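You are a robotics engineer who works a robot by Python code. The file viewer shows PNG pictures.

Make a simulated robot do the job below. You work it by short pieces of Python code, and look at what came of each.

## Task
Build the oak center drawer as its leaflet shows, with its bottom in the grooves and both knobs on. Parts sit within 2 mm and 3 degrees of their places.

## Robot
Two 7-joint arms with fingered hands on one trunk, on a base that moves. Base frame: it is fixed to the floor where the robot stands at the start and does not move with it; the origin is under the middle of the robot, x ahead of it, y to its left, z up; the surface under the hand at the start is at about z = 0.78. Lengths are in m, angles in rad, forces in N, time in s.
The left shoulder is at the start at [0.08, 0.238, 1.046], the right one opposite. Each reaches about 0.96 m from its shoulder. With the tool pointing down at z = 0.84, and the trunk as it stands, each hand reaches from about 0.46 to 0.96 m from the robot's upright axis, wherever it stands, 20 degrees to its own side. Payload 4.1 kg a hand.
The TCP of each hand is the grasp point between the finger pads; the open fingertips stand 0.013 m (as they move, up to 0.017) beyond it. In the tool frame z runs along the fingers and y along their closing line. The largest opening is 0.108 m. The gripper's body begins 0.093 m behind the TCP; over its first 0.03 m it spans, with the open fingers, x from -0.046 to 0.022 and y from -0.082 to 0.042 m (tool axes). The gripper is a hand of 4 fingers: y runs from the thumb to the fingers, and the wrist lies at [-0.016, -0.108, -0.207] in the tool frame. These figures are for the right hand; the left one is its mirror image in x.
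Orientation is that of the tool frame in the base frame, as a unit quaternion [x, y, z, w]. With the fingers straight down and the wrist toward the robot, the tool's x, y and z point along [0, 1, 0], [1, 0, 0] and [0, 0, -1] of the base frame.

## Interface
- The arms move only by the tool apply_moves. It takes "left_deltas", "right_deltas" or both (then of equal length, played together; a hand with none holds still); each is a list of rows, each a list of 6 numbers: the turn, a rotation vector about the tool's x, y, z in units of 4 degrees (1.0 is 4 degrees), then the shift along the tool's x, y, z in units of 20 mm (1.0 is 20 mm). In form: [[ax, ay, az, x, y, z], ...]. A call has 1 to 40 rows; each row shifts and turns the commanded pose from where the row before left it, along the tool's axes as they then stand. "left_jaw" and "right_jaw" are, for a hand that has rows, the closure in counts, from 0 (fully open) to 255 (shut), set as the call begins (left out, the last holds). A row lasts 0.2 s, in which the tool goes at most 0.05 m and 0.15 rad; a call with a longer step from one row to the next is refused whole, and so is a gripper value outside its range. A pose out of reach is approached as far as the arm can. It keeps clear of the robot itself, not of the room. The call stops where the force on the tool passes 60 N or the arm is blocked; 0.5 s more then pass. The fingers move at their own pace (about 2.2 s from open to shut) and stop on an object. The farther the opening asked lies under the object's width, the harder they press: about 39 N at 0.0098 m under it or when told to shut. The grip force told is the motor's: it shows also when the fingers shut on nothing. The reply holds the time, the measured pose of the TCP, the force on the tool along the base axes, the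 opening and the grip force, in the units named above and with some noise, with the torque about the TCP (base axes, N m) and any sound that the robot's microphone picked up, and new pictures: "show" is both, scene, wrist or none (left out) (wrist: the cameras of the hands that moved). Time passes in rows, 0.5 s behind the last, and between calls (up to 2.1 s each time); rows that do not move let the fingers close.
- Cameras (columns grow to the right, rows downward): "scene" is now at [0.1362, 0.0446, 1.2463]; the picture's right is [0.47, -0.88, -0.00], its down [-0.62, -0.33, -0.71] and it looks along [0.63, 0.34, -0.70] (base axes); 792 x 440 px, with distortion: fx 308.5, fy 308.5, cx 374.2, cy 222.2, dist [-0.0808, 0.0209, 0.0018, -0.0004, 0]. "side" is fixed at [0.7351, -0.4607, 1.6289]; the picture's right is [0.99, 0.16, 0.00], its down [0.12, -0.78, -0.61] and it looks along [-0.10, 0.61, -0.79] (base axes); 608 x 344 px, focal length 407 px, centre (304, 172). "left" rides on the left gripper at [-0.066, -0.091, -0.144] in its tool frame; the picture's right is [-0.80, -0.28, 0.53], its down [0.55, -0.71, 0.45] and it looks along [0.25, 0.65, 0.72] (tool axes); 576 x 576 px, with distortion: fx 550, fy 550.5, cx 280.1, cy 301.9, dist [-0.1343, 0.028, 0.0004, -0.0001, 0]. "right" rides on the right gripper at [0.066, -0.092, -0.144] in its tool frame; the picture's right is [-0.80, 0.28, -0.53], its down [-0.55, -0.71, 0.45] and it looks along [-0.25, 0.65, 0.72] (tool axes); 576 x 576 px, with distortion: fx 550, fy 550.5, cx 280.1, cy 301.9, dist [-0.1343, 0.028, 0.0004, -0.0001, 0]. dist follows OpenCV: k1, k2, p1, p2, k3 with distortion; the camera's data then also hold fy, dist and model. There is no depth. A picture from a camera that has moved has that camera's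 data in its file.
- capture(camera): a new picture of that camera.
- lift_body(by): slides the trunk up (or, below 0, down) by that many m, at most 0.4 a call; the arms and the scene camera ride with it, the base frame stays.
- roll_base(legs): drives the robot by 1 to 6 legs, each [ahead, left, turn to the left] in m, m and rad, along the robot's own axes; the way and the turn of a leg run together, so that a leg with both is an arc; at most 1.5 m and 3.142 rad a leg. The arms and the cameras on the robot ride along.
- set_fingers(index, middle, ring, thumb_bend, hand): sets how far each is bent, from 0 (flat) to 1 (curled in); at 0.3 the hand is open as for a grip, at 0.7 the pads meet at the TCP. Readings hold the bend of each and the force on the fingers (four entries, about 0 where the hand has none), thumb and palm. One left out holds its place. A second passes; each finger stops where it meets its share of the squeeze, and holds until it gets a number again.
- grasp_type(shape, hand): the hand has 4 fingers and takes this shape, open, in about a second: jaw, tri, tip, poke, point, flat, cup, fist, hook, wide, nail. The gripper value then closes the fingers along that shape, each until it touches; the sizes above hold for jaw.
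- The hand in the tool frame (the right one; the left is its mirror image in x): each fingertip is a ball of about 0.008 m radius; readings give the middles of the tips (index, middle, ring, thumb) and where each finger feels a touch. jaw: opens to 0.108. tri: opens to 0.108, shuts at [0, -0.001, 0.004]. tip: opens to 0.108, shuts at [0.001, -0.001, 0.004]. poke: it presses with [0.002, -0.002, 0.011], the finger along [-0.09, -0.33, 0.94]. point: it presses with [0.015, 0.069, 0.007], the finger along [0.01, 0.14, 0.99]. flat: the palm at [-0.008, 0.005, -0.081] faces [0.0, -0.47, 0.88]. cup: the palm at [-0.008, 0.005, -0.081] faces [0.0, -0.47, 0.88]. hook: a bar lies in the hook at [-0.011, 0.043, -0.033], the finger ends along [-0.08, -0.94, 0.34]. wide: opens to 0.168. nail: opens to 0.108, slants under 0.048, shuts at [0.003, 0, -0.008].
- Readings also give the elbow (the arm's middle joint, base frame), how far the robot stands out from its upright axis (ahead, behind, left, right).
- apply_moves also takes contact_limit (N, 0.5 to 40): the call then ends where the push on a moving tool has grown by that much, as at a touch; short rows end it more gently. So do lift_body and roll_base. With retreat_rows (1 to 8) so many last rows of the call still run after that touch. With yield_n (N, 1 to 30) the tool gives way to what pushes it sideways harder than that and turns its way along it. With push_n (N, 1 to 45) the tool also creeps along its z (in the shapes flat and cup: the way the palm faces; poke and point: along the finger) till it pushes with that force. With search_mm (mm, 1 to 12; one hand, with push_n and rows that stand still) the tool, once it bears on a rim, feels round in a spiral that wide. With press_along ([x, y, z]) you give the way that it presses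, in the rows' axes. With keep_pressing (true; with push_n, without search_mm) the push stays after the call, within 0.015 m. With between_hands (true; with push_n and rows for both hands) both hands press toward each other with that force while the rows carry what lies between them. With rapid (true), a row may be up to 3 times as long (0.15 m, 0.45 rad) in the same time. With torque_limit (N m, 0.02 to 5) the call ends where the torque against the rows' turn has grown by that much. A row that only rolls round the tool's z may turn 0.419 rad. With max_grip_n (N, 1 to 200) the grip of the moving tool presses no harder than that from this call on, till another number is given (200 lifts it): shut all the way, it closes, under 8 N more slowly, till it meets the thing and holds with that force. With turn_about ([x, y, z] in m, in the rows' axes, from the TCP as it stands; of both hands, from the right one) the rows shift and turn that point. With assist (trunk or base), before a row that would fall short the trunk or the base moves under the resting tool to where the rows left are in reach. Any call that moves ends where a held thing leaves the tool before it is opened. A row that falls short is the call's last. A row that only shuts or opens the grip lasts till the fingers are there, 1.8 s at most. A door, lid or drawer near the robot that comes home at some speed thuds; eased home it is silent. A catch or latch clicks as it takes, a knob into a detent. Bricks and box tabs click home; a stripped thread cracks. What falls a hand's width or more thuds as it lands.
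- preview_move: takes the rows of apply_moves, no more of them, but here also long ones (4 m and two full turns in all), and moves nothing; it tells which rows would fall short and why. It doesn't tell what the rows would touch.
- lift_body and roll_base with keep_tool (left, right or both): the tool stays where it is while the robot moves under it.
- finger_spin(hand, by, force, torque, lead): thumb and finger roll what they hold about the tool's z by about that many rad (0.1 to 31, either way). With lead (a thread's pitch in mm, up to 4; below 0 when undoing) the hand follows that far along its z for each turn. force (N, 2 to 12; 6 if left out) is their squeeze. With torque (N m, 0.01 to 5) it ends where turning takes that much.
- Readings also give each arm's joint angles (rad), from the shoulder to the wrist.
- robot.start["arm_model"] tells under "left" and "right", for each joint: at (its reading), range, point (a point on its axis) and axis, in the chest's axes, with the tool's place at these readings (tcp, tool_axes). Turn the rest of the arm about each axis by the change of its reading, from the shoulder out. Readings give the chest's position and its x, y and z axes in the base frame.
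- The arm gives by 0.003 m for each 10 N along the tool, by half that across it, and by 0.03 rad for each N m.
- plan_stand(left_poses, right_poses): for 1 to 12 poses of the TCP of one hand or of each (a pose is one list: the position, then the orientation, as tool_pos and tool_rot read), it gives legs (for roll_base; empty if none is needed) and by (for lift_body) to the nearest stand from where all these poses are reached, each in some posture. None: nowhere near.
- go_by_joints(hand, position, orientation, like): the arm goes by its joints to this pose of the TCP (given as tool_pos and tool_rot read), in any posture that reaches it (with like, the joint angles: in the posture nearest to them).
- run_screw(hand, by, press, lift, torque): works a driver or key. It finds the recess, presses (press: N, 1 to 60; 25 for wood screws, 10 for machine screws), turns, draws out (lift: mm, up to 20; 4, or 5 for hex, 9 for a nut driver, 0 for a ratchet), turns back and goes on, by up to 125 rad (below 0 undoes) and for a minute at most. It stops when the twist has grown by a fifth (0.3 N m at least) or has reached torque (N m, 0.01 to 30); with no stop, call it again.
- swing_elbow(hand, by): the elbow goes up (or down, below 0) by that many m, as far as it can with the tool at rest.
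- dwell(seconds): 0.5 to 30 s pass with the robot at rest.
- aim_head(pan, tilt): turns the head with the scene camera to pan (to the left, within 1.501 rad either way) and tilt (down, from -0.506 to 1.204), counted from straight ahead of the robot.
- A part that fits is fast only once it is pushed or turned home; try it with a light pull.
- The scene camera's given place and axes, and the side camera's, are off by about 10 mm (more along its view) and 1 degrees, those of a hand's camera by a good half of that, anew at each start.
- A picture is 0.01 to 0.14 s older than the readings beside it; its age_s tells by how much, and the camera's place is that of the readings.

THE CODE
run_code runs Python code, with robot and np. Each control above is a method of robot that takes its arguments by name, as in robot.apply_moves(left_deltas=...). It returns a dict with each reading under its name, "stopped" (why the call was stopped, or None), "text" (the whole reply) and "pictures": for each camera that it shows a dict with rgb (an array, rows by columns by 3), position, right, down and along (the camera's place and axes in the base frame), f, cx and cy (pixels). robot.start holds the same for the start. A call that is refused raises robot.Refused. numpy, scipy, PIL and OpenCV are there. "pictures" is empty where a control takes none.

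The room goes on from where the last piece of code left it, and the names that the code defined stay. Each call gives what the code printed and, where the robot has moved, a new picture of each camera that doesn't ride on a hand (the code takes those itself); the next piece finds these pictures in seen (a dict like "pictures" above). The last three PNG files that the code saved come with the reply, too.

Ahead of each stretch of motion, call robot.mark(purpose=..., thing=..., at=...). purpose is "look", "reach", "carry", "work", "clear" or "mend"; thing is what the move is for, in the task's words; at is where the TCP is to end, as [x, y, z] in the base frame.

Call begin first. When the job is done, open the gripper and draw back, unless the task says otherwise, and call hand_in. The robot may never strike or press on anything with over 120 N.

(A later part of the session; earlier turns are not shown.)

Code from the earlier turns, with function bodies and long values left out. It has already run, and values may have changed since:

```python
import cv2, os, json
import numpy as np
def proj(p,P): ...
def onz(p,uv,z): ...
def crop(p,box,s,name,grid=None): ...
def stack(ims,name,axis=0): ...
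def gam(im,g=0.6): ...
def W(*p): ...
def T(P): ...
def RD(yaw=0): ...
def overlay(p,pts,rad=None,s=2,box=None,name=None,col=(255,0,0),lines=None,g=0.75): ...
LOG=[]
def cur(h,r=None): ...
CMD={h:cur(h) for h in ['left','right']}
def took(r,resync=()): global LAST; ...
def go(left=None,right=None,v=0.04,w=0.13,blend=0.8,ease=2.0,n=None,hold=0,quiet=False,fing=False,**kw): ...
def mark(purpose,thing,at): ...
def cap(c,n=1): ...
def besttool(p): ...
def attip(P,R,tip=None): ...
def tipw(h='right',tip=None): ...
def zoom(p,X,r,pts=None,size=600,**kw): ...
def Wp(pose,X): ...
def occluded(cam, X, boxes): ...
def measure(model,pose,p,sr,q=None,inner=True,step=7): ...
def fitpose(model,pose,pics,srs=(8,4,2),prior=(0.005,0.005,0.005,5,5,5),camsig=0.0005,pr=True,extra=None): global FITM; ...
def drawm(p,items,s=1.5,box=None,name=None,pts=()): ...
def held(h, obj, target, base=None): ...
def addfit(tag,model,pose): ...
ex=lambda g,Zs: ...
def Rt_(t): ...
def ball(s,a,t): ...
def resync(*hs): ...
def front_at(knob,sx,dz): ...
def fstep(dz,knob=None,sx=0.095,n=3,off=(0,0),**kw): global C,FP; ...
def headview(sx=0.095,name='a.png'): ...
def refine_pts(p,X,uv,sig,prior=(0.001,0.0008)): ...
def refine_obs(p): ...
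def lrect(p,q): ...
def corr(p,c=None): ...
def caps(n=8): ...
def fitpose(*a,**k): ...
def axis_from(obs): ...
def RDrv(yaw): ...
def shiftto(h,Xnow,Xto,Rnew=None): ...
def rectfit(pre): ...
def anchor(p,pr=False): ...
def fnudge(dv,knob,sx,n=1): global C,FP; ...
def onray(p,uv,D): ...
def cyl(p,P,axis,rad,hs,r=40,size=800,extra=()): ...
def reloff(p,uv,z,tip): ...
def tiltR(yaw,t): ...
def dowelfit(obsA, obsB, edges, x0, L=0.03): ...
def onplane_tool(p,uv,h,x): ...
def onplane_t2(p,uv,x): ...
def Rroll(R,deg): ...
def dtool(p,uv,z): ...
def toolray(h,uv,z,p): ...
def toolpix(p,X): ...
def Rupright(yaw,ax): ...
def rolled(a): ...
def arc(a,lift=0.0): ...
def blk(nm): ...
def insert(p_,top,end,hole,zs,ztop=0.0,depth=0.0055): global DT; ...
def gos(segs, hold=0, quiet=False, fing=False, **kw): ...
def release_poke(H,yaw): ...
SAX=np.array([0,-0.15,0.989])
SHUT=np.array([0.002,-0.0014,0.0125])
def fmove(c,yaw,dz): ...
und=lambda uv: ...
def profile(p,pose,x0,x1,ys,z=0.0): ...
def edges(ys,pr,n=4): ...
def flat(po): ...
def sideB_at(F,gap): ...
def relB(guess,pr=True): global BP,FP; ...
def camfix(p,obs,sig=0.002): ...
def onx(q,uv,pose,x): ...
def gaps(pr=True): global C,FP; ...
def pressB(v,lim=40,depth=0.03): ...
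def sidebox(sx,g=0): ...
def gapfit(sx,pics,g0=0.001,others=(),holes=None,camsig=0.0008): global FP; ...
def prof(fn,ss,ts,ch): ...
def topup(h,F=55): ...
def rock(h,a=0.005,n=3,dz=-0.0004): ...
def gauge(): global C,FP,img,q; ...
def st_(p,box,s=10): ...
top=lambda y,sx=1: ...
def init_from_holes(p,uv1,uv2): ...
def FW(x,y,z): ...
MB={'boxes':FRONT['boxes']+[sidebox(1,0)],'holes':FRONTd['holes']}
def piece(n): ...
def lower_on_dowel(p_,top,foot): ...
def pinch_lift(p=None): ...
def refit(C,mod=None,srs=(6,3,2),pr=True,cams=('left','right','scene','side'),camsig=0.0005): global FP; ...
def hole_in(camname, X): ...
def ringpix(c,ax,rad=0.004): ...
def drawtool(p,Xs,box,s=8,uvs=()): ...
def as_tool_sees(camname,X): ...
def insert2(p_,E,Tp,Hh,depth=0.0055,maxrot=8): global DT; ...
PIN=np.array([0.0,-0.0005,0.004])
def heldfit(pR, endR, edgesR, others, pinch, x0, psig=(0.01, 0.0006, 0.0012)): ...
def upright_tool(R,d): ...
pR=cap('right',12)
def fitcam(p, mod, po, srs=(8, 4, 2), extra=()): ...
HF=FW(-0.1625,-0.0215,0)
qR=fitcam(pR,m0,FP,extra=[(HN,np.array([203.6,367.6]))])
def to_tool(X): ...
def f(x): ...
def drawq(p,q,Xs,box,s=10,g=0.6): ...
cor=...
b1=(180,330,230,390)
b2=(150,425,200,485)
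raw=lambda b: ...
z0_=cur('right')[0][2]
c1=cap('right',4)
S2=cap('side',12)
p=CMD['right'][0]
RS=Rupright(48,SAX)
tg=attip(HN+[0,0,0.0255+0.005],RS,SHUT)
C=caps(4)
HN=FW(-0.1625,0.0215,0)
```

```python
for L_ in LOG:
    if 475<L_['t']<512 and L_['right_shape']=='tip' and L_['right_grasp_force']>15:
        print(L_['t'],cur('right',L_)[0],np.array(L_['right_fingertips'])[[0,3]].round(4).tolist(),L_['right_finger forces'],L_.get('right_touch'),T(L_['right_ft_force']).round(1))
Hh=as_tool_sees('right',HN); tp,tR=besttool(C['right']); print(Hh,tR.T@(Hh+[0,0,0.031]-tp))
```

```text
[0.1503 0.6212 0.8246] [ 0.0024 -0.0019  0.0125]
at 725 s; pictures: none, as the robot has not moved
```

```python
for L_ in LOG:
    if 455<L_['t']<518:
        print(L_['t'],L_['right_shape'],L_['right_grasp_force'],cur('right',L_)[0],np.array(L_['right_fingertips'])[[0,3]].round(4).tolist(),L_['right_finger forces'],L_.get('right_touch'),T(L_['right_ft_force']).round(1))
print(len(LOG),[L_['t'] for L_ in LOG[-80:]])
```

```text
455.2 tip 4.4 [-0.1091  0.5214  0.8449] [[0.0016, 0.0087, 0.0039], [0.0012, -0.0107, 0.0028]] [4.5, 0.0, 0.0, 0.1, 4.2, 0.0] [[0.0022, 0.0032, 0.0053], None, None, [0.0029, -0.0052, 0.0023]] [-0.2  3.   0.8]
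457.2 tip 0.0 [-0.1092  0.521   0.8447] [[-0.0004, 0.02, 0.0053], [-0.0007, -0.0206, 0.0026]] [0.1, 0.0, 0.0, 0.0, 0.0, 0.0] None [-0.4 -0.6  0.5]
459.1 tip 0.0 [-0.105   0.5181  0.8722] [[-0.0004, 0.02, 0.0053], [-0.0007, -0.0206, 0.0026]] [0.1, 0.0, 0.0, 0.0, 0.1, 0.1] None [-0.1  0.2  0.6]
460.7 poke 0.0 [-0.105   0.5179  0.8724] [[0.0015, 0.0066, 0.0052], [0.0071, -0.0014, -0.0438]] [0.0, 0.0, 0.0, 0.1, 0.0, 0.1] None [ 0.1 -0.5 -0.2]
465.1 poke 0.0 [-0.1026  0.5165  0.8499] [[0.0022, 0.001, 0.0031], [0.0061, -0.0026, -0.0446]] [3.1, 0.1, 0.0, 0.1, 0.0, 0.0] [[0.0012, 0.0025, 0.011], None, None, None] [-0.2  0.1  2.4]
466.3 poke 0.1 [-0.1042  0.5162  0.8506] [[0.0029, -0.0004, 0.0027], [0.0061, -0.0026, -0.0446]] [2.7, 0.0, 0.1, 0.0, 0.1, 0.1] [[0.0, 0.0014, 0.0115], None, None, None] [-0.5  0.   2. ]
469.0 poke 0.1 [-0.1027  0.5176  0.8329] [[0.0031, -0.0034, 0.0022], [0.006, -0.0036, -0.0438]] [8.2, 0.0, 0.0, 0.1, 0.1, 0.1] [[0.0006, 0.0007, 0.0082], None, None, None] [ 2.7 -2.3  7.6]
471.9 poke 0.1 [-0.033   0.5272  0.8894] [[0.002, -0.0002, 0.0032], [0.0064, -0.0029, -0.0442]] [0.0, 0.0, 0.0, 0.0, 0.0, 0.0] None [0.1 0.7 0.3]
475.7 poke 0.0 [-0.0876  0.5485  0.8682] [[0.002, -0.0002, 0.0032], [0.0064, -0.0029, -0.0442]] [0.0, 0.0, 0.0, 0.0, 0.0, 0.1] None [ 0.8 -0.8  0.2]
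478.4 poke 0.0 [-0.0494  0.5468  0.841 ] [[0.002, -0.0002, 0.0032], [0.0064, -0.0029, -0.0442]] [0.0, 0.0, 0.0, 0.0, 0.1, 0.0] None [0.1 0.1 0.2]
481.2 poke 0.1 [0.1999 0.5996 0.8932] [[0.002, -0.0002, 0.0032], [0.0064, -0.0029, -0.0442]] [0.0, 0.0, 0.0, 0.0, 0.1, 0.0] None [-0.3  1.   0.5]
482.1 tip 0.0 [0.1997 0.5997 0.8932] [[0.0009, 0.0607, 0.003], [-0.0067, -0.0585, 0.0031]] [0.0, 0.0, 0.1, 0.0, 0.1, 0.0] None [-0.4  1.1  0.2]
484.8 tip 0.0 [0.2951 0.6273 0.8464] [[0.0001, 0.019, 0.0039], [-0.0009, -0.0202, 0.0028]] [0.0, 0.0, 0.1, 0.1, 0.0, 0.0] None [0.2 0.5 0.7]
486.6 tip 0.2 [0.2966 0.627  0.824 ] [[0.0001, 0.019, 0.0039], [-0.0009, -0.0202, 0.0028]] [0.3, 0.0, 0.1, 0.1, 0.1, 0.1] None [-0.4  0.3 -0.2]
490.5 tip 2.8 [0.2964 0.6271 0.8244] [[0.001, 0.0068, 0.005], [0.0001, -0.013, 0.0029]] [4.3, 0.0, 0.0, 0.0, 2.9, 0.1] [[0.0025, 0.004, 0.0083], None, None, [0.0018, -0.0056, 0.0034]] [-1.   1.1  1.8]
492.1 tip 2.9 [0.2967 0.6276 0.8527] [[0.0017, 0.0068, 0.0061], [0.0001, -0.013, 0.0029]] [3.0, 0.0, 0.0, 0.1, 3.0, 0.0] [[0.0024, 0.0018, 0.0054], None, None, [0.0022, -0.0056, 0.0041]] [-0.1 -0.3 -0.3]
496.5 tip 3.4 [-0.0632  0.5159  0.8612] [[0.0009, 0.0073, 0.005], [0.0001, -0.013, 0.0029]] [2.9, 0.1, 0.0, 0.0, 3.1, 0.0] [[0.0019, 0.0024, 0.0055], None, None, [0.0022, -0.0061, 0.0023]] [0.1 0.6 0. ]
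498.6 tip 4.9 [-0.0643  0.5219  0.849 ] [[0.0009, 0.0073, 0.005], [-0.0001, -0.0118, 0.0033]] [4.8, 0.0, 0.1, 0.0, 4.0, 0.0] [[0.0021, 0.0018, 0.0044], None, None, [0.0015, -0.0065, 0.0028]] [-0.1  1.5  2.7]
501.7 tip 0.2 [-0.0636  0.5182  0.875 ] [[-0.0001, 0.0177, 0.0041], [-0.0013, -0.0185, 0.0022]] [0.1, 0.0, 0.1, 0.0, 0.0, 0.1] None [0.  0.5 0. ]
503.3 poke 0.1 [-0.0634  0.5181  0.875 ] [[0.0024, 0.0041, 0.0048], [0.0063, -0.001, -0.0397]] [0.0, 0.0, 0.0, 0.0, 0.0, 0.0] None [-0.5 -0.7  0.7]
504.8 poke 0.1 [-0.062   0.5187  0.8676] [[0.0016, -0.0005, 0.0035], [0.0057, -0.0028, -0.0458]] [0.1, 0.0, 0.0, 0.0, 0.1, 0.1] None [-0.3 -0.1 -0.6]
508.5 poke 0.1 [-0.0652  0.5202  0.8377] [[0.0018, 0.0045, 0.0052], [0.0057, -0.0028, -0.0458]] [3.5, 0.1, 0.1, 0.0, 0.1, 0.1] [[0.002, -0.0001, 0.0031], None, None, None] [-3.6  0.9  0.9]
510.2 poke 0.1 [-0.0561  0.5189  0.8702] [[0.0032, -0.0004, 0.0027], [0.0057, -0.0028, -0.0458]] [0.1, 0.0, 0.0, 0.0, 0.0, 0.0] None [ 0.7 -0.1  0. ]
511.1 tip 0.1 [-0.0561  0.5188  0.8702] [[-0.0003, 0.0612, 0.0027], [-0.0071, -0.059, 0.0029]] [0.0, 0.0, 0.0, 0.0, 0.1, 0.1] None [-0.3 -0.4 -0.2]
517.5 tip 25.1 [-0.0561  0.5185  0.8595] [[0.0021, 0.0036, 0.0042], [0.0016, -0.0065, 0.0025]] [0.0, 0.1, 0.1, 0.0, 0.0, 0.0] None [-0.5 -0.2  0.9]
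191 [455.2, 457.2, 459.1, 460.7, 465.1, 466.3, 469.0, 471.9, 475.7, 478.4, 481.2, 482.1, 484.8, 486.6, 490.5, 492.1, 496.5, 498.6, 501.7, 503.3, 504.8, 508.5, 510.2, 511.1, 517.5, 523.8, 529.4, 534.8, 536.5, 544.9, 549.2, 551.8, 562.0, 565.4, 566.3, 569.2, 570.5, 576.5, 577.4, 585.1, 588.9, 590.3, 592.6, 596.3, 597.6, 598.9, 600.2, 601.1, 604.8, 606.1, 607.4, 610.9, 611.6, 615.0, 619.8, 627.7, 633.8, 637.8, 648.4, 656.3, 662.0, 679.9, 681.5, 684.2, 685.9, 688.6, 690.1, 691.5, 693.5, 694.4, 697.7, 699.8, 702.1, 703.4, 708.7, 711.2, 712.2, 717.1, 718.0, 725.0]
at 725 s; pictures: none, as the robot has not moved
```

```python
p=CMD['right'][0]
r=gos([dict(left=[CMD['left'][0]+[0,0,-0.002]],right=[p+[0,0,-0.004]],n=2,ease=0),dict(right=[p+[0,0,-0.032]],v=0.002,ease=0)],contact_limit=30,max_grip_n=25,fing=True)
C=caps(4); refit(C,{'boxes':MB['boxes'],'holes':{'FL2':MB['holes']['FL2']}}); HN=FW(-0.1625,0.0215,0); print('tip above face',tipw(tip=SHUT)[2]-HN[2])
stack([cyl(C['right'],HN,[0,0,1],0.004,[0,0.017],r=45,size=720)],'a.png',1);
```

```text
left p [-0.1692  0.7036  0.9879] d(mm) [-1.7 -4.7 -0.8] dR [-0.3  0.3  0. ] F [ 0.4 -0.9  1.8] M [-0.03  0.03 -0.02] w 0.0 g 24.5
   ff [0.1, 0.0, 0.0, 0.0, 0.1, 0.0] tips [[-0.0018, 0.0046, 0.0052], [0.0085, -0.002, -0.0634], [0.0273, -0.0034, -0.0712], [-0.0022, -0.0056, 0.0017]] bend [0.69, 1.0, 1.0, 0.72]
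right p [0.1501 0.6229 0.8485] d(mm) [-1.4  0.7 13.3] dR [ 1.  -0.  -0.2] F [-0.6 -1.6 27.4] M [-0.04  0.09 -0.02] w 0.0 g 4.9
   ff [32.8, 0.1, 0.1, 0.0, 0.0, 0.0] tips [[0.0014, 0.0004, 0.0021], [-0.0086, -0.004, -0.0532], [-0.0269, -0.0069, -0.0624], [-0.0002, -0.0111, 0.0042]] bend [0.71, 0.94, 0.97, 0.7]
  | right_touch: [[0.0024, -0.001, 0.0071], -, -, -] | left joints allow a turn about the tool's z of: [0.873, -1.571] | right joints allow a turn about the tool's z of: [1.92, -4.538] | stops so far: 3, the hardest at 68 N
FP [-0.0062  0.6712  0.8242] yaw 169.59 roll -1.05 pitch 0.11 [('left', 117, 0), ('right', 168, 0), ('scene', 94, 0), ('side', 55, 1)]
tip above face 0.01244789723098716
at 729 s; pictures: scene, side, a.png
```

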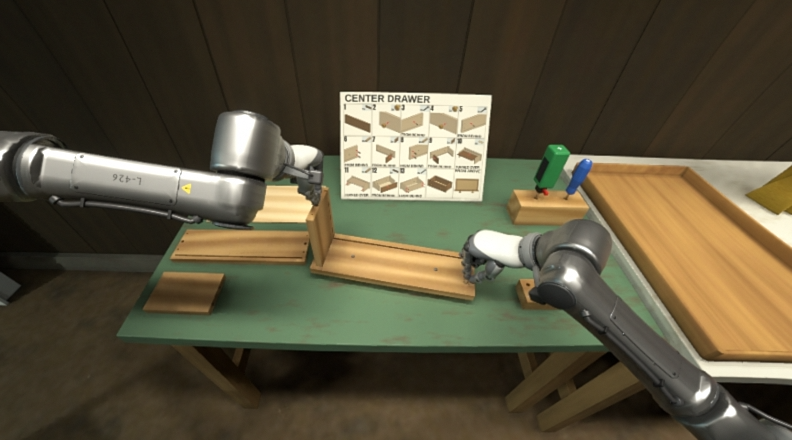

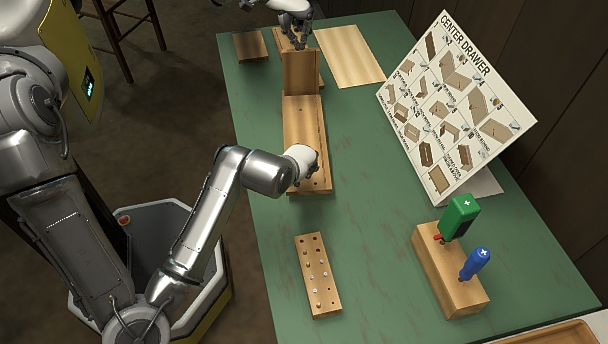

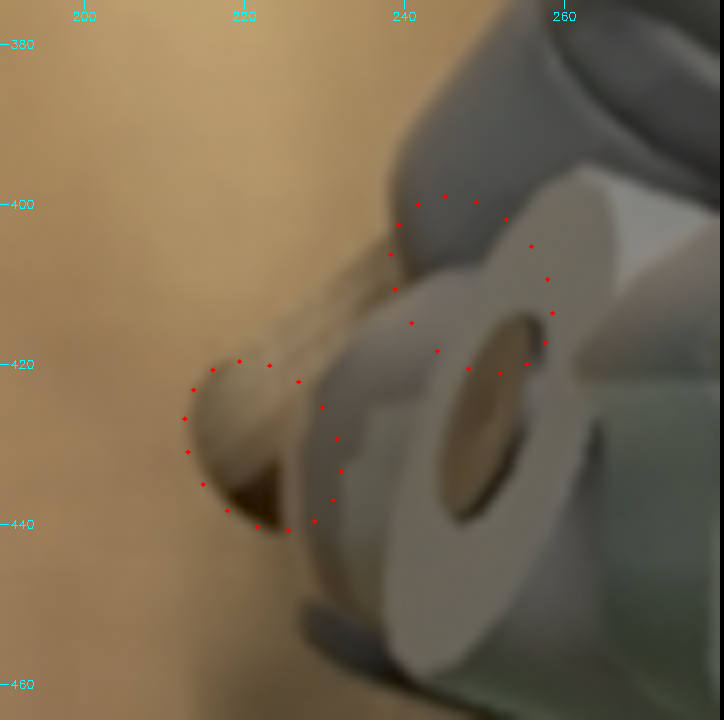

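```python
n1=blk('n1'); tg=attip(np.r_[n1[:2],0.8212],RD(48),PIN); p=CMD['right'][0]
mark('reach','dowel',tg[0])
go(right=[p+[0,0,0.024]],n=4,ease=0,quiet=True)
r=go(right=[p+[0.01,0,0.04],(np.array([0.23,0.605,0.882]),RD(48)),(tg[0]+[-0.012,0,0.045],tg[1]),tg[0]+[0,0,0.020]],v=0.035,hold=3,right_jaw=200,max_grip_n=5,fing=True)
C=caps(4); refit(C,{'boxes':MB['boxes'],'holes':{'FL2':MB['holes']['FL2']}}); HN=FW(-0.1625,0.0215,0)
stack([zoom(C['right'],W(n1),50,[W(n1),W(n1*[1,1,0]+[0,0,0.8119])],size=800),cyl(C['right'],HN,[0,0,1],0.004,[0,0.018],r=30,size=780)],'a.png',1);
```

```text
right p [0.3238 0.5949 0.8465] d(mm) [-1.3  0.3  1.3] dR [ 0.2 -0.1 -0.1] F [-0.8  0.4  0.4] M [-0.03 -0.03 -0.04] w 0.0188 g 0.0
   ff [0.0, 0.0, 0.0, 0.0, 0.0, 0.0] tips [[-0.0001, 0.0179, 0.0044], [-0.0091, -0.0046, -0.0507], [-0.0265, -0.0085, -0.0609], [-0.0008, -0.0198, 0.0033]] bend [0.61, 0.93, 0.95, 0.62]
  | left_mean force: [0.43, 0.42, 1.97] | right_mean force: [0.11, 0.19, 0.12] | right joints allow a turn about the tool's z of: [1.745, -3.316] | stops so far: 3, the hardest at 68 N
FP [-0.0062  0.672   0.8239] yaw 169.62 roll 0.24 pitch -0.04 [('left', 114, 0), ('right', 109, 1), ('scene', 104, 1), ('side', 55, 1)]
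at 733 s; pictures: scene, side, a.png
```

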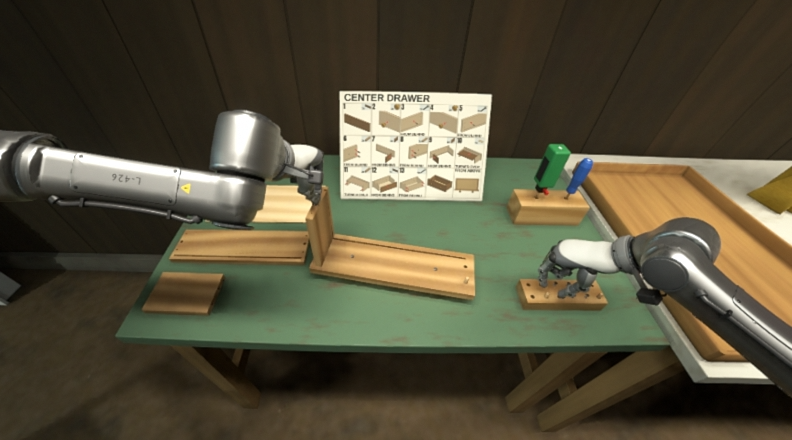

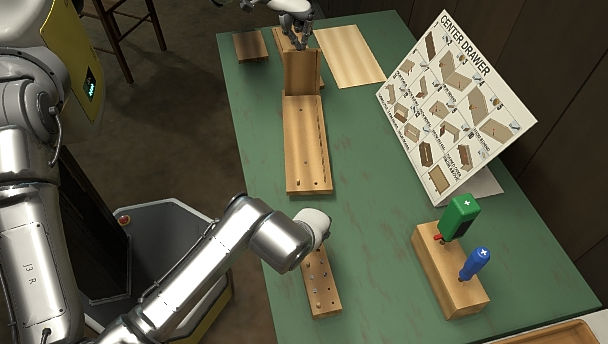

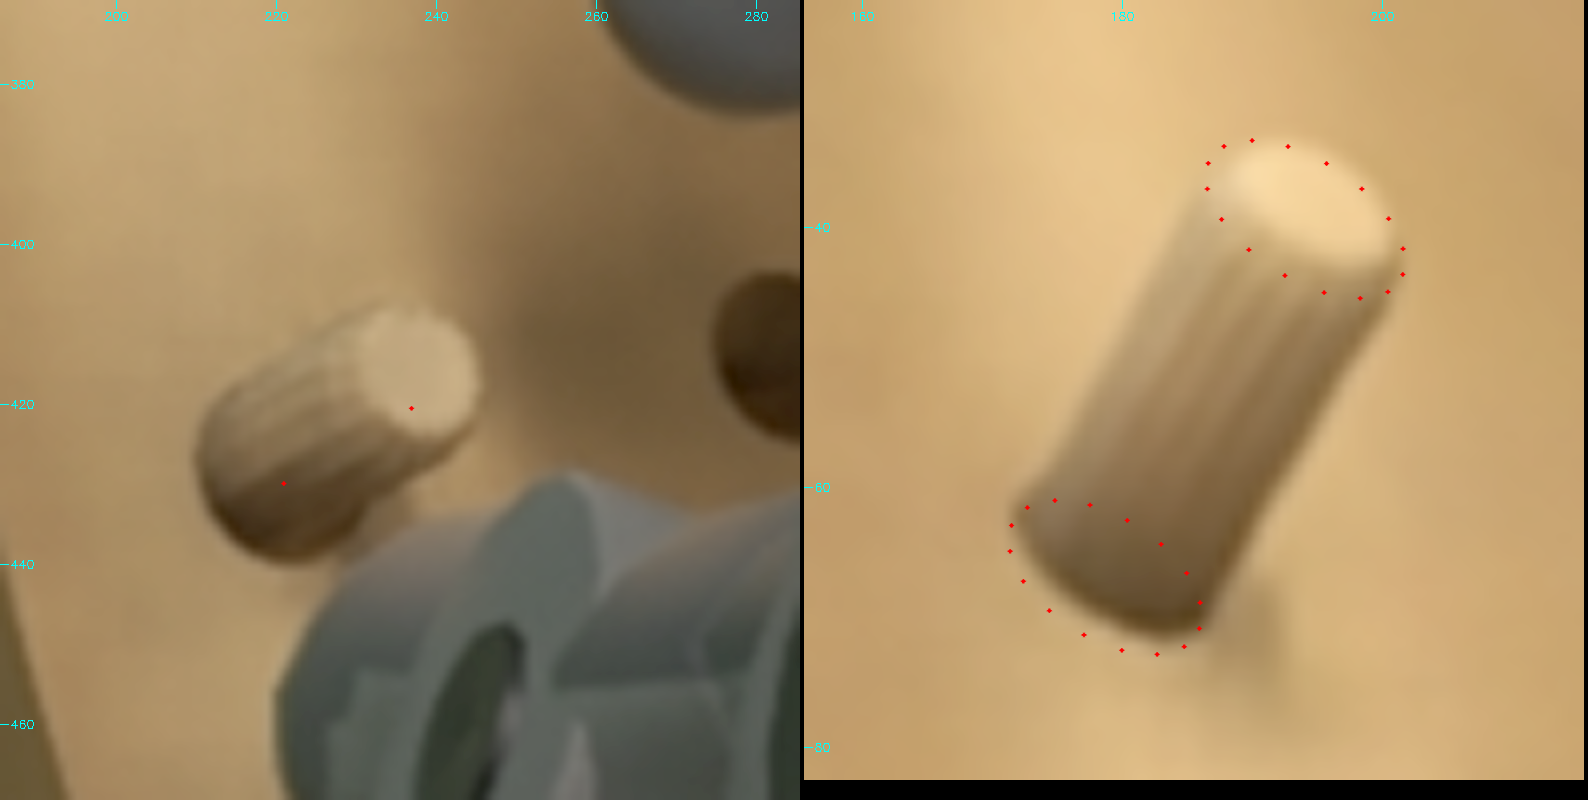

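```python
def lower_on_dowel(p_,top,foot,z=0.8255):
    d,X=reloff(p_,top,0.8246,PIN); d2,X2=reloff(p_,foot,0.8119,PIN); print(d,d2)
    tp,tR=besttool(p_)
    p=CMD['right'][0]+np.r_[(0.5*d+0.5*d2)[:2],z-tp[2]]
    r=go(right=[p+[0,0,0.011],p],v=0.007,ease=1,contact_limit=4,max_grip_n=5,hold=2)
    c1=cap('right',3); h=besttool(c1)[0][2]; print(toolpix(c1,[[PIN[0],PIN[1],h-0.8246],[PIN[0],PIN[1],h-0.8119]]))
    stack([overlay(c1,[],s=7,box=(210,360,330,480))],'a.png',1); return c1
c1=lower_on_dowel(C['right'],(237.7,415.8),(221.3,428))
```

```text
[-0.0015  0.0006 -0.0177] [-0.0006  0.0002 -0.0304]
right p [0.3253 0.5945 0.8253] d(mm) [ 1.2 -0.4  0.9] dR [ 0.2 -0.1 -0.1] F [-0.4 -0.2 -0.2] M [ 0.01  0.03 -0.02] w 0.0188 g 0.0
  | left_mean force: [0.36, 0.35, 1.49] | right_mean force: [0.09, -0.18, -0.17] | right joints allow a turn about the tool's z of: [2.618, -3.316] | stops so far: 3, the hardest at 68 N
[[267.149  402.5143]
 [248.234  413.833 ]]
at 735 s; pictures: scene, side, a.png
```

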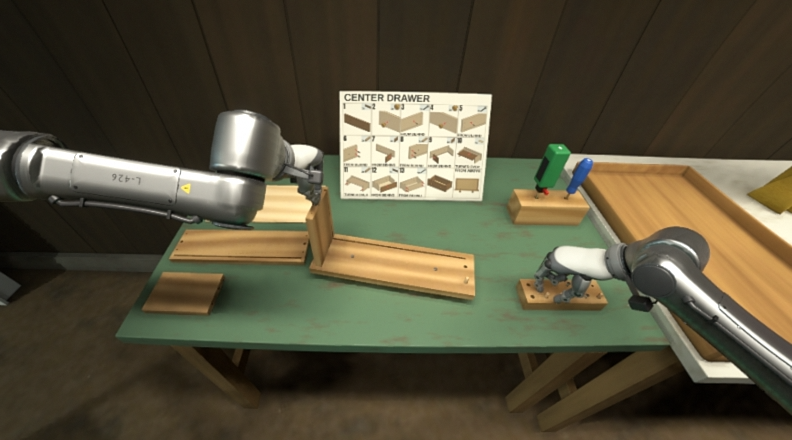

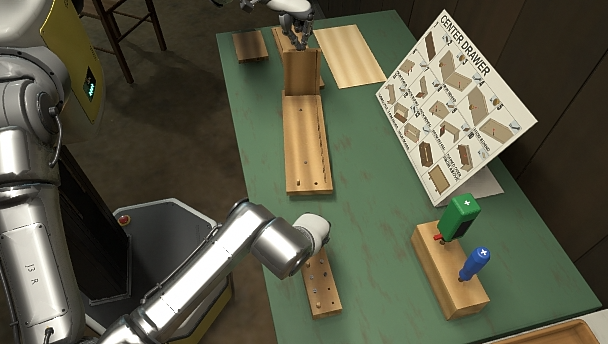

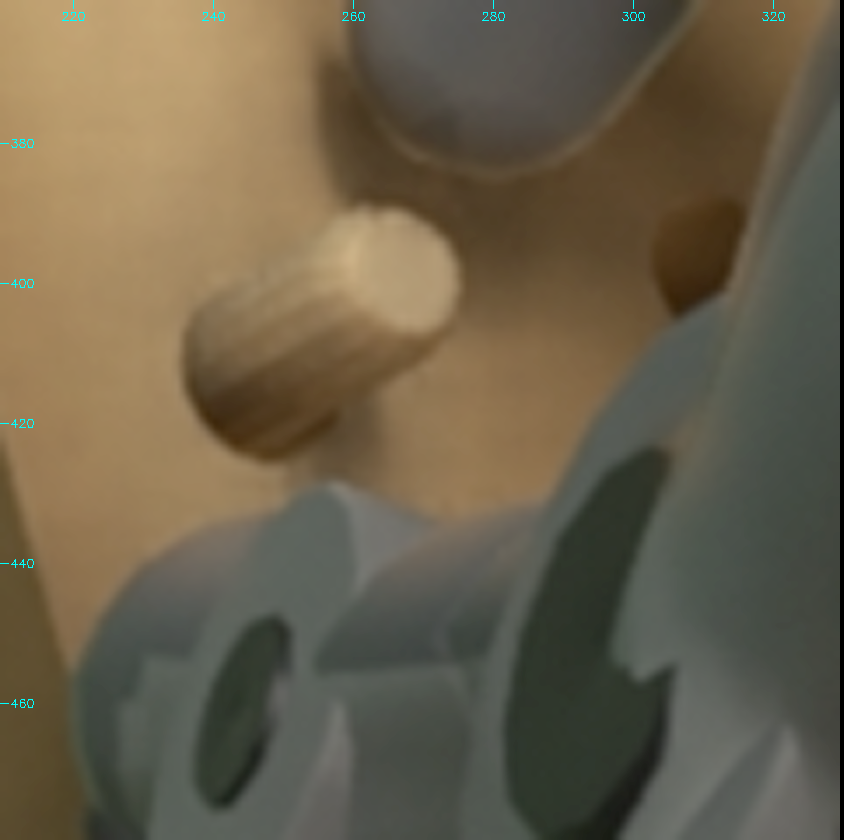

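```python
print(toolray('right',(267.3,398.3),besttool(c1)[0][2]-0.8246,c1))
HF=FW(-0.1625,-0.0215,0); DT=np.array([0.0005,-0.001,0.029]); tg=attip(np.r_[HF[:2],0.8243+0.007],RD(48),DT)
mark('carry','dowel',tg[0]-[0,0,0.011])
if pinch_lift():
    c0=cap('right',2)
    r=go(right=[(np.array([0.25,0.635,0.874]),RD(48)),(tg[0]+[0.008,0,0.010],tg[1]),tg],v=0.03,hold=2,fing=True)
C=caps(4); MN={'boxes':MB['boxes'],'holes':{}}; refit(C,MN); HF=FW(-0.1625,-0.0215,0); uvh=hole_in('right',HF); print(uvh)
stack([overlay(c0,[],s=7,box=(200,365,300,465)),drawtool(C['right'],[DT],(200,365,300,465),8,[uvh])],'a.png',1);
```

```text
[0.0005 0.0009 0.0012]
[6.0, 0.1, 0.1, 0.0, 5.9, 0.0] [[0.0013, 0.003, 0.0058], None, None, [0.001, -0.005, 0.0046]]
[6.1, 0.0, 0.0, 0.0, 6.0, 0.1] [[0.0018, 0.0028, 0.0048], None, None, [0.001, -0.0058, 0.0044]] [[0.0008, 0.0076, 0.0048], [-0.009, -0.0025, -0.0626], [-0.0268, -0.0061, -0.069], [0.0011, -0.0114, 0.003]]
right p [0.1572 0.6666 0.8621] d(mm) [0.1 1.7 1.8] dR [ 0.2 -0.1 -0.1] F [-0.4  0.8 -0.1] M [-0.02  0.04 -0.01] w 0.0 g 4.8
   ff [6.0, 0.1, 0.1, 0.1, 6.0, 0.0] tips [[0.0008, 0.0076, 0.0048], [-0.009, -0.0025, -0.0626], [-0.0268, -0.0061, -0.069], [0.0, -0.0102, 0.0034]] bend [0.67, 1.0, 1.0, 0.69]
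  | left_mean force: [0.49, -0.4, 1.42] | right_mean force: [0.11, 0.22, 0.03] | right_touch: [[0.003, 0.0033, 0.0059], -, -, [0.0007, -0.0046, 0.0049]] | right joints allow a turn about the tool's z of: [1.396, -3.491] | stops so far: 3, the hardest at 68 N
FP [-0.006   0.6721  0.8239] yaw 169.84 roll 0.40 pitch -0.12 [('left', 114, 0), ('right', 179, 0), ('scene', 107, 0), ('side', 29, 0)]
[214.8844 432.3823]
at 741 s; pictures: scene, side, a.png
```

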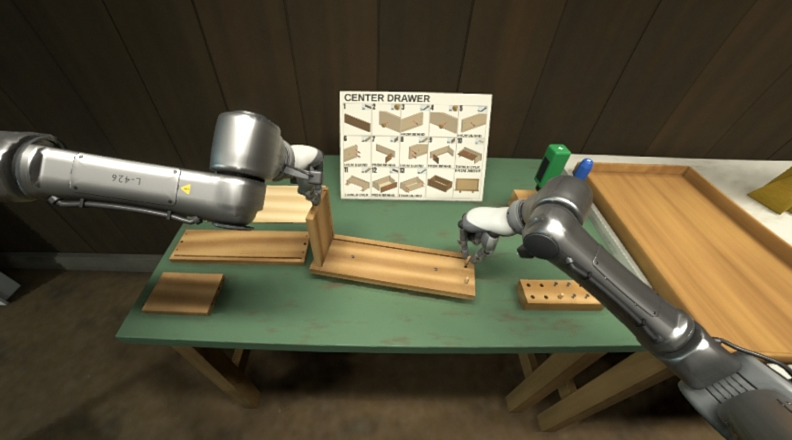

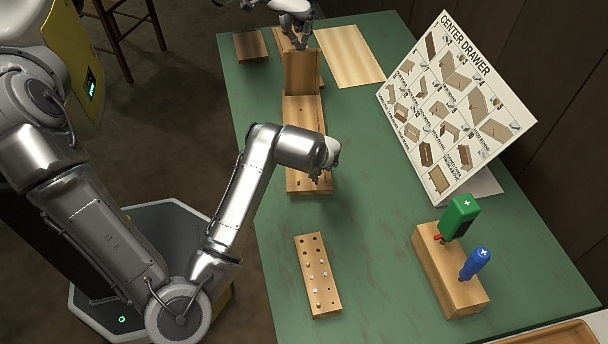

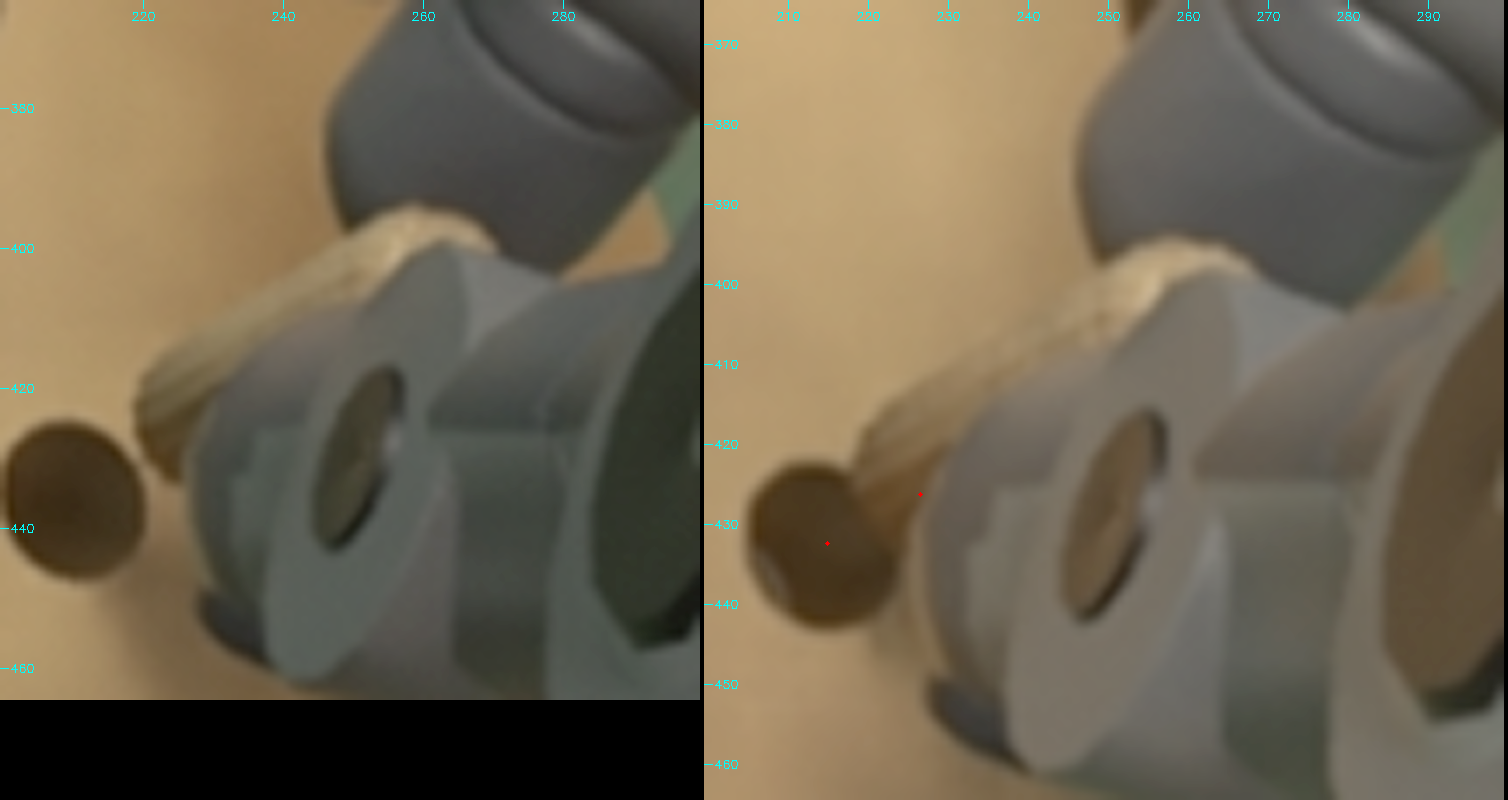

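```python
E=toolray('right',(227.7,425.5),0.0300,C['right']); Tp=toolray('right',(260.5,404),0.0007,C['right']); print(E,Tp)
ax=E-Tp; ax/=np.linalg.norm(ax)
im0=drawtool(C['right'],ringpix(E,ax,0.003)+ringpix(E-ax*0.0015,ax)+ringpix(Tp,ax,0.003),(200,375,285,455),9,[uvh])
def insert2(p_,E,Tp,Hh,depth=0.0055):
    global DT
    DT=E; tp,tR=besttool(p_); Ew=tp+tR@E; ax=tR@(E-Tp); ax/=np.linalg.norm(ax); print('end',Ew,'hole',Hh,'axis',ax)
    h=Ew[2]-Hh[2]; p=CMD['right'][0]+np.r_[(Hh-Ew)[:2],0]
    mark('work','dowel',p-[0,0,h+0.012])
    r=go(right=[p+[0,0,-(h-0.004)],p+[0,0,-h-depth]],v=0.002,ease=0,blend=0.2,contact_limit=4,fing=True)
    print('end now',tipw(tip=DT)); return r
Hh=as_tool_sees('right',HF)
r=insert2(C['right'],E,Tp,Hh)
c1=cap('right',2)
stack([im0,overlay(c1,[],s=7,box=(200,365,300,465))],'a.png',1);
```

```text
[-0.0001  0.      0.03  ] [ 0.0022 -0.0026  0.0007]
end [0.1579 0.6665 0.8314] hole [0.1582 0.6646 0.8244] axis [-0.0114  0.1225 -0.9924]
STOPPED: stopped in row 7 (right hand): the force on the tool changed by as much as was asked; the commanded pose now lies on the row's line, as far along as the tool got
right p [0.1575 0.6628 0.8529] d(mm) [ 0.1 -0.2  5.1] dR [ 0.2 -0.1 -0.1] F [ 0.9 -0.3  0.3] M [-0.02 -0.    0.  ] w 0.0 g 4.8
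   ff [5.6, 0.1, 0.0, 0.0, 5.6, 0.0] tips [[0.0009, 0.0069, 0.0048], [-0.009, -0.0025, -0.0626], [-0.0268, -0.0061, -0.069], [0.0007, -0.0104, 0.0028]] bend [0.68, 1.0, 1.0, 0.69]
  | right_touch: [[0.0031, 0.0021, 0.0046], -, -, [0.0023, -0.005, 0.0042]] | right joints allow a turn about the tool's z of: [1.396, -3.491] | stops so far: 3, the hardest at 68 N | stopped in row 7 (right hand): the force on the tool changed by as much as was asked; the commanded pose now lies on the row's line, as far along as the tool got
end now [0.1576 0.663  0.8229]
at 743 s; pictures: scene, side, a.png
```

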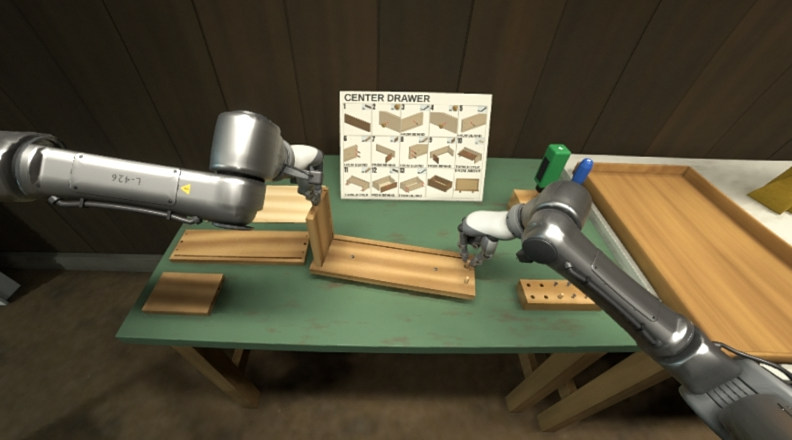

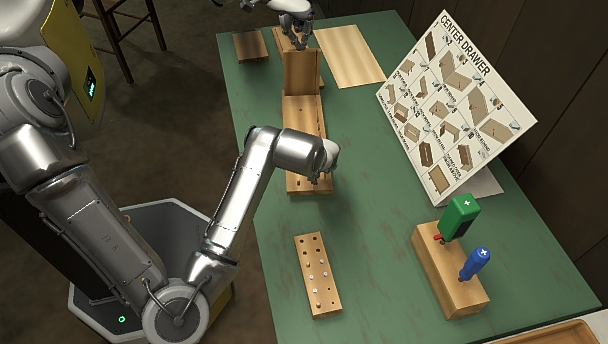

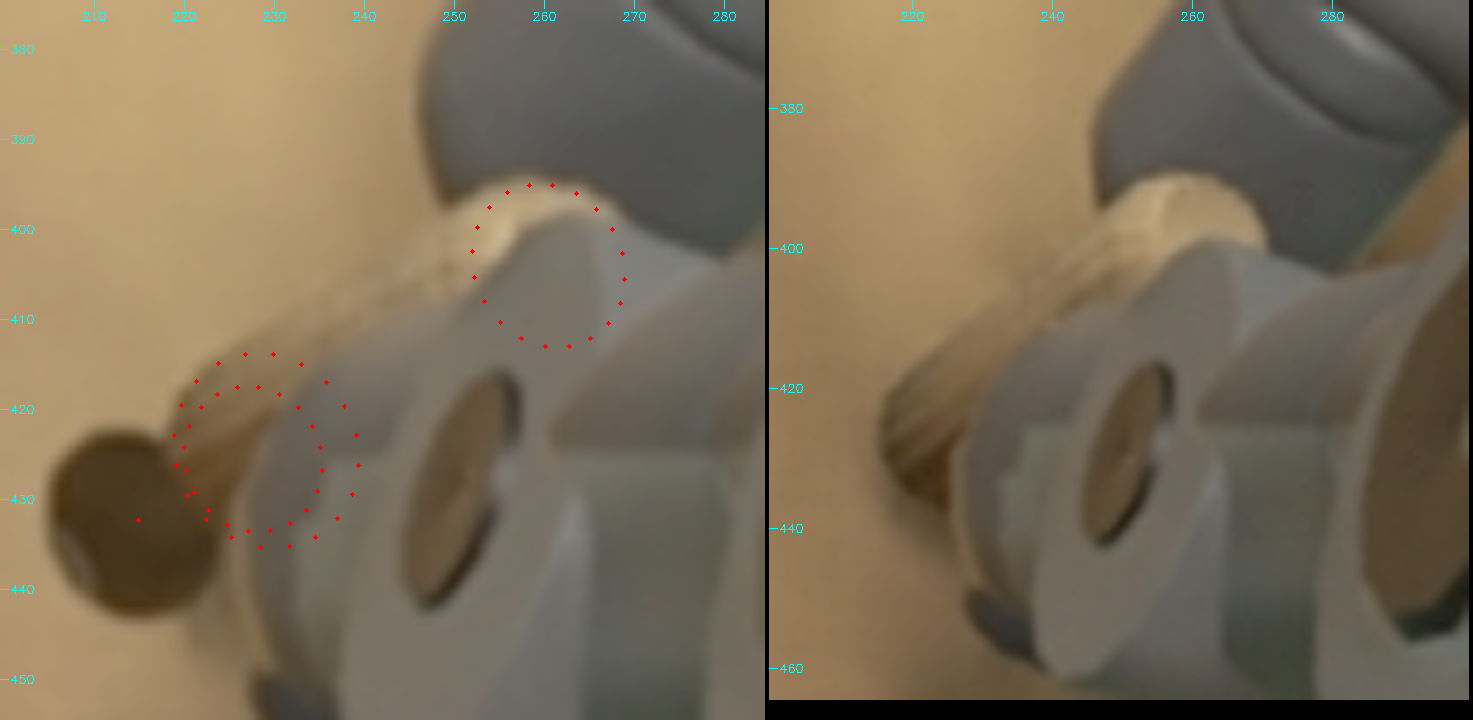

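```python
C=caps(6); refit(C,MN); HF=FW(-0.1625,-0.0215,0); qR=[m for m in FITM if m['p']['name']=='right'][0]['q']; print(HF,hole_in('right',HF),as_tool_sees('right',HF),besttool(C['right'])[0])
b=(205,380,280,450)
stack([gam(crop(C['right'],b,10,None,10),0.6),drawq(C['right'],qR,ringpix(HF,[0,0,1])+ringpix(HF+[0,0,0.028],[0,0,1],0.003),b,10),cyl(C['scene'],HF,[0,0,1],0.004,[0,0.028],r=12,size=480)],'a.png',1);
```

```text
FP [-0.0061  0.672   0.824 ] yaw 169.87 roll 0.47 pitch -0.09 [('left', 115, 0), ('right', 182, 0), ('scene', 107, 0), ('side', 29, 0)]
[0.1576 0.6646 0.8241] [230.8363 423.2407] [0.158  0.6642 0.8239] [0.1583 0.6628 0.8533]
at 743 s; pictures: a.png
```

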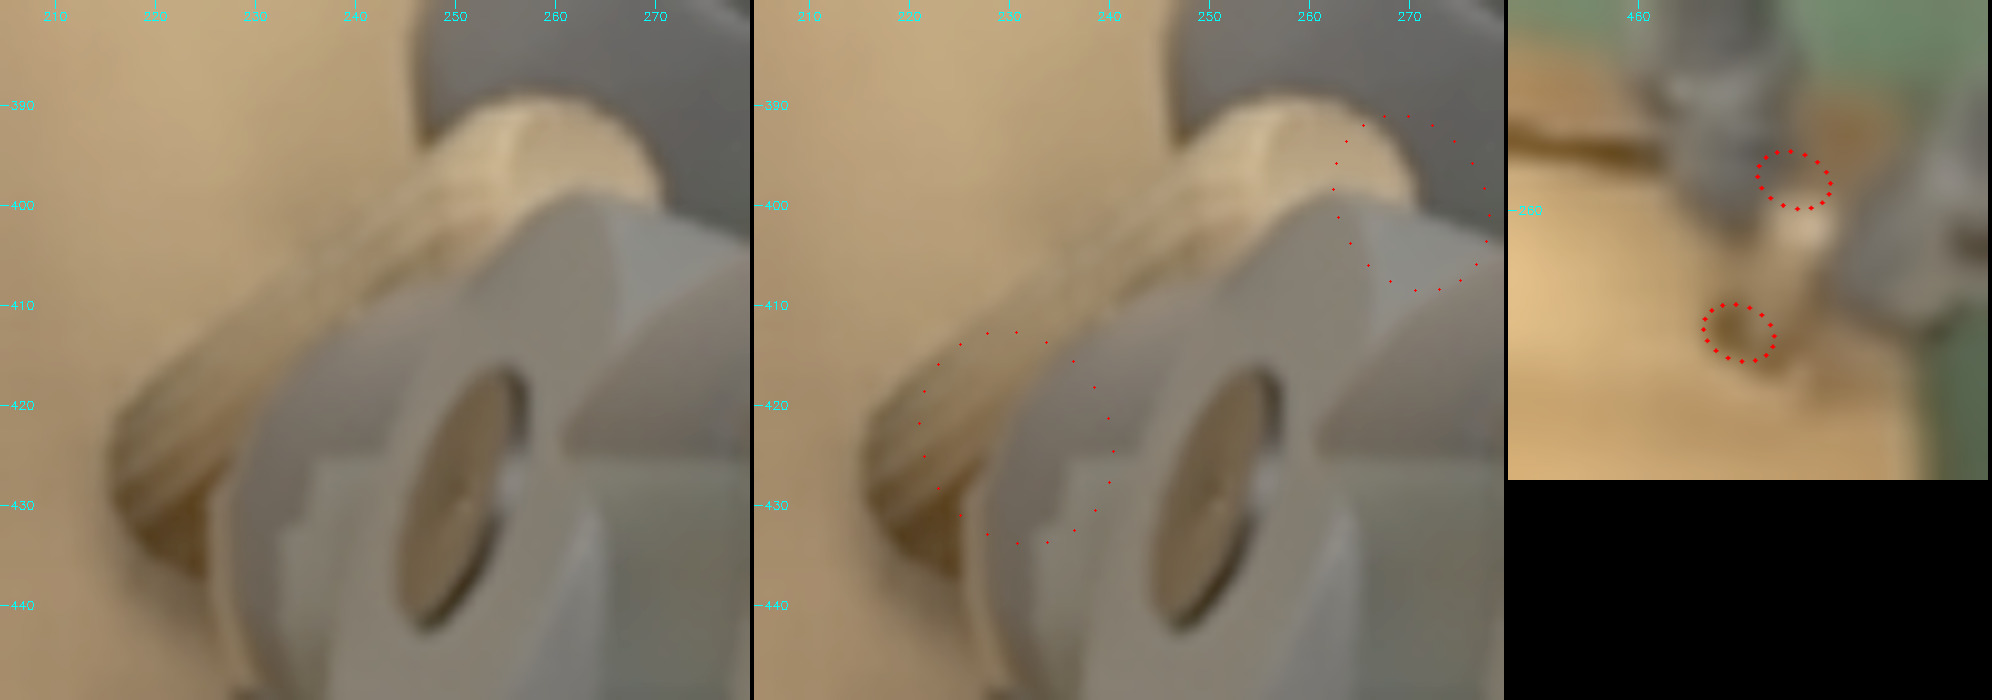

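```python
Ew=T(onz(qR,(224.2,428.0),HF[2])[0]); d=HF-Ew; print(d)
p=CMD['right'][0]+np.r_[d[:2],0]
r=go(right=[CMD['right'][0]+[0,0,0.0012],p+[0,0,0.0012],p+[0,0,-0.0065]],v=0.002,ease=0,blend=0.2,contact_limit=4,fing=True)
C=caps(4); refit(C,MN); HF=FW(-0.1625,-0.0215,0); qR=[m for m in FITM if m['p']['name']=='right'][0]['q']
b=(205,380,290,450)
stack([drawq(C['right'],qR,ringpix(HF,[0,0,1])+ringpix(HF+[0,0,0.026],[0,0,1],0.003),b,10),cyl(C['scene'],HF,[0,0,1],0.004,[0,0.026],r=12,size=690)],'a.png',1);
```

```text
[-0.0011  0.0033  0.    ]
right p [0.1579 0.6686 0.8481] d(mm) [1.6 2.5 1.7] dR [ 0.1 -0.1 -0. ] F [1.9 0.5 3.3] M [ 0.02 -0.03  0.02] w 0.0009 g 4.8
   ff [3.7, 0.0, 0.0, 0.0, 5.2, 0.0] tips [[0.0009, 0.0069, 0.0048], [-0.0083, -0.0038, -0.0587], [-0.027, -0.0082, -0.0667], [-0.0004, -0.0118, 0.0028]] bend [0.68, 0.97, 0.99, 0.68]
  | right_touch: [[0.0019, 0.002, 0.005], -, -, [0.0026, -0.0066, 0.0043]] | right joints allow a turn about the tool's z of: [1.92, -3.491] | stops so far: 3, the hardest at 68 N
FP [-0.0065  0.6717  0.8237] yaw 169.73 roll 0.42 pitch -0.04 [('left', 115, 0), ('right', 156, 0), ('scene', 105, 0), ('side', 29, 0)]
at 745 s; pictures: scene, side, a.png
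```

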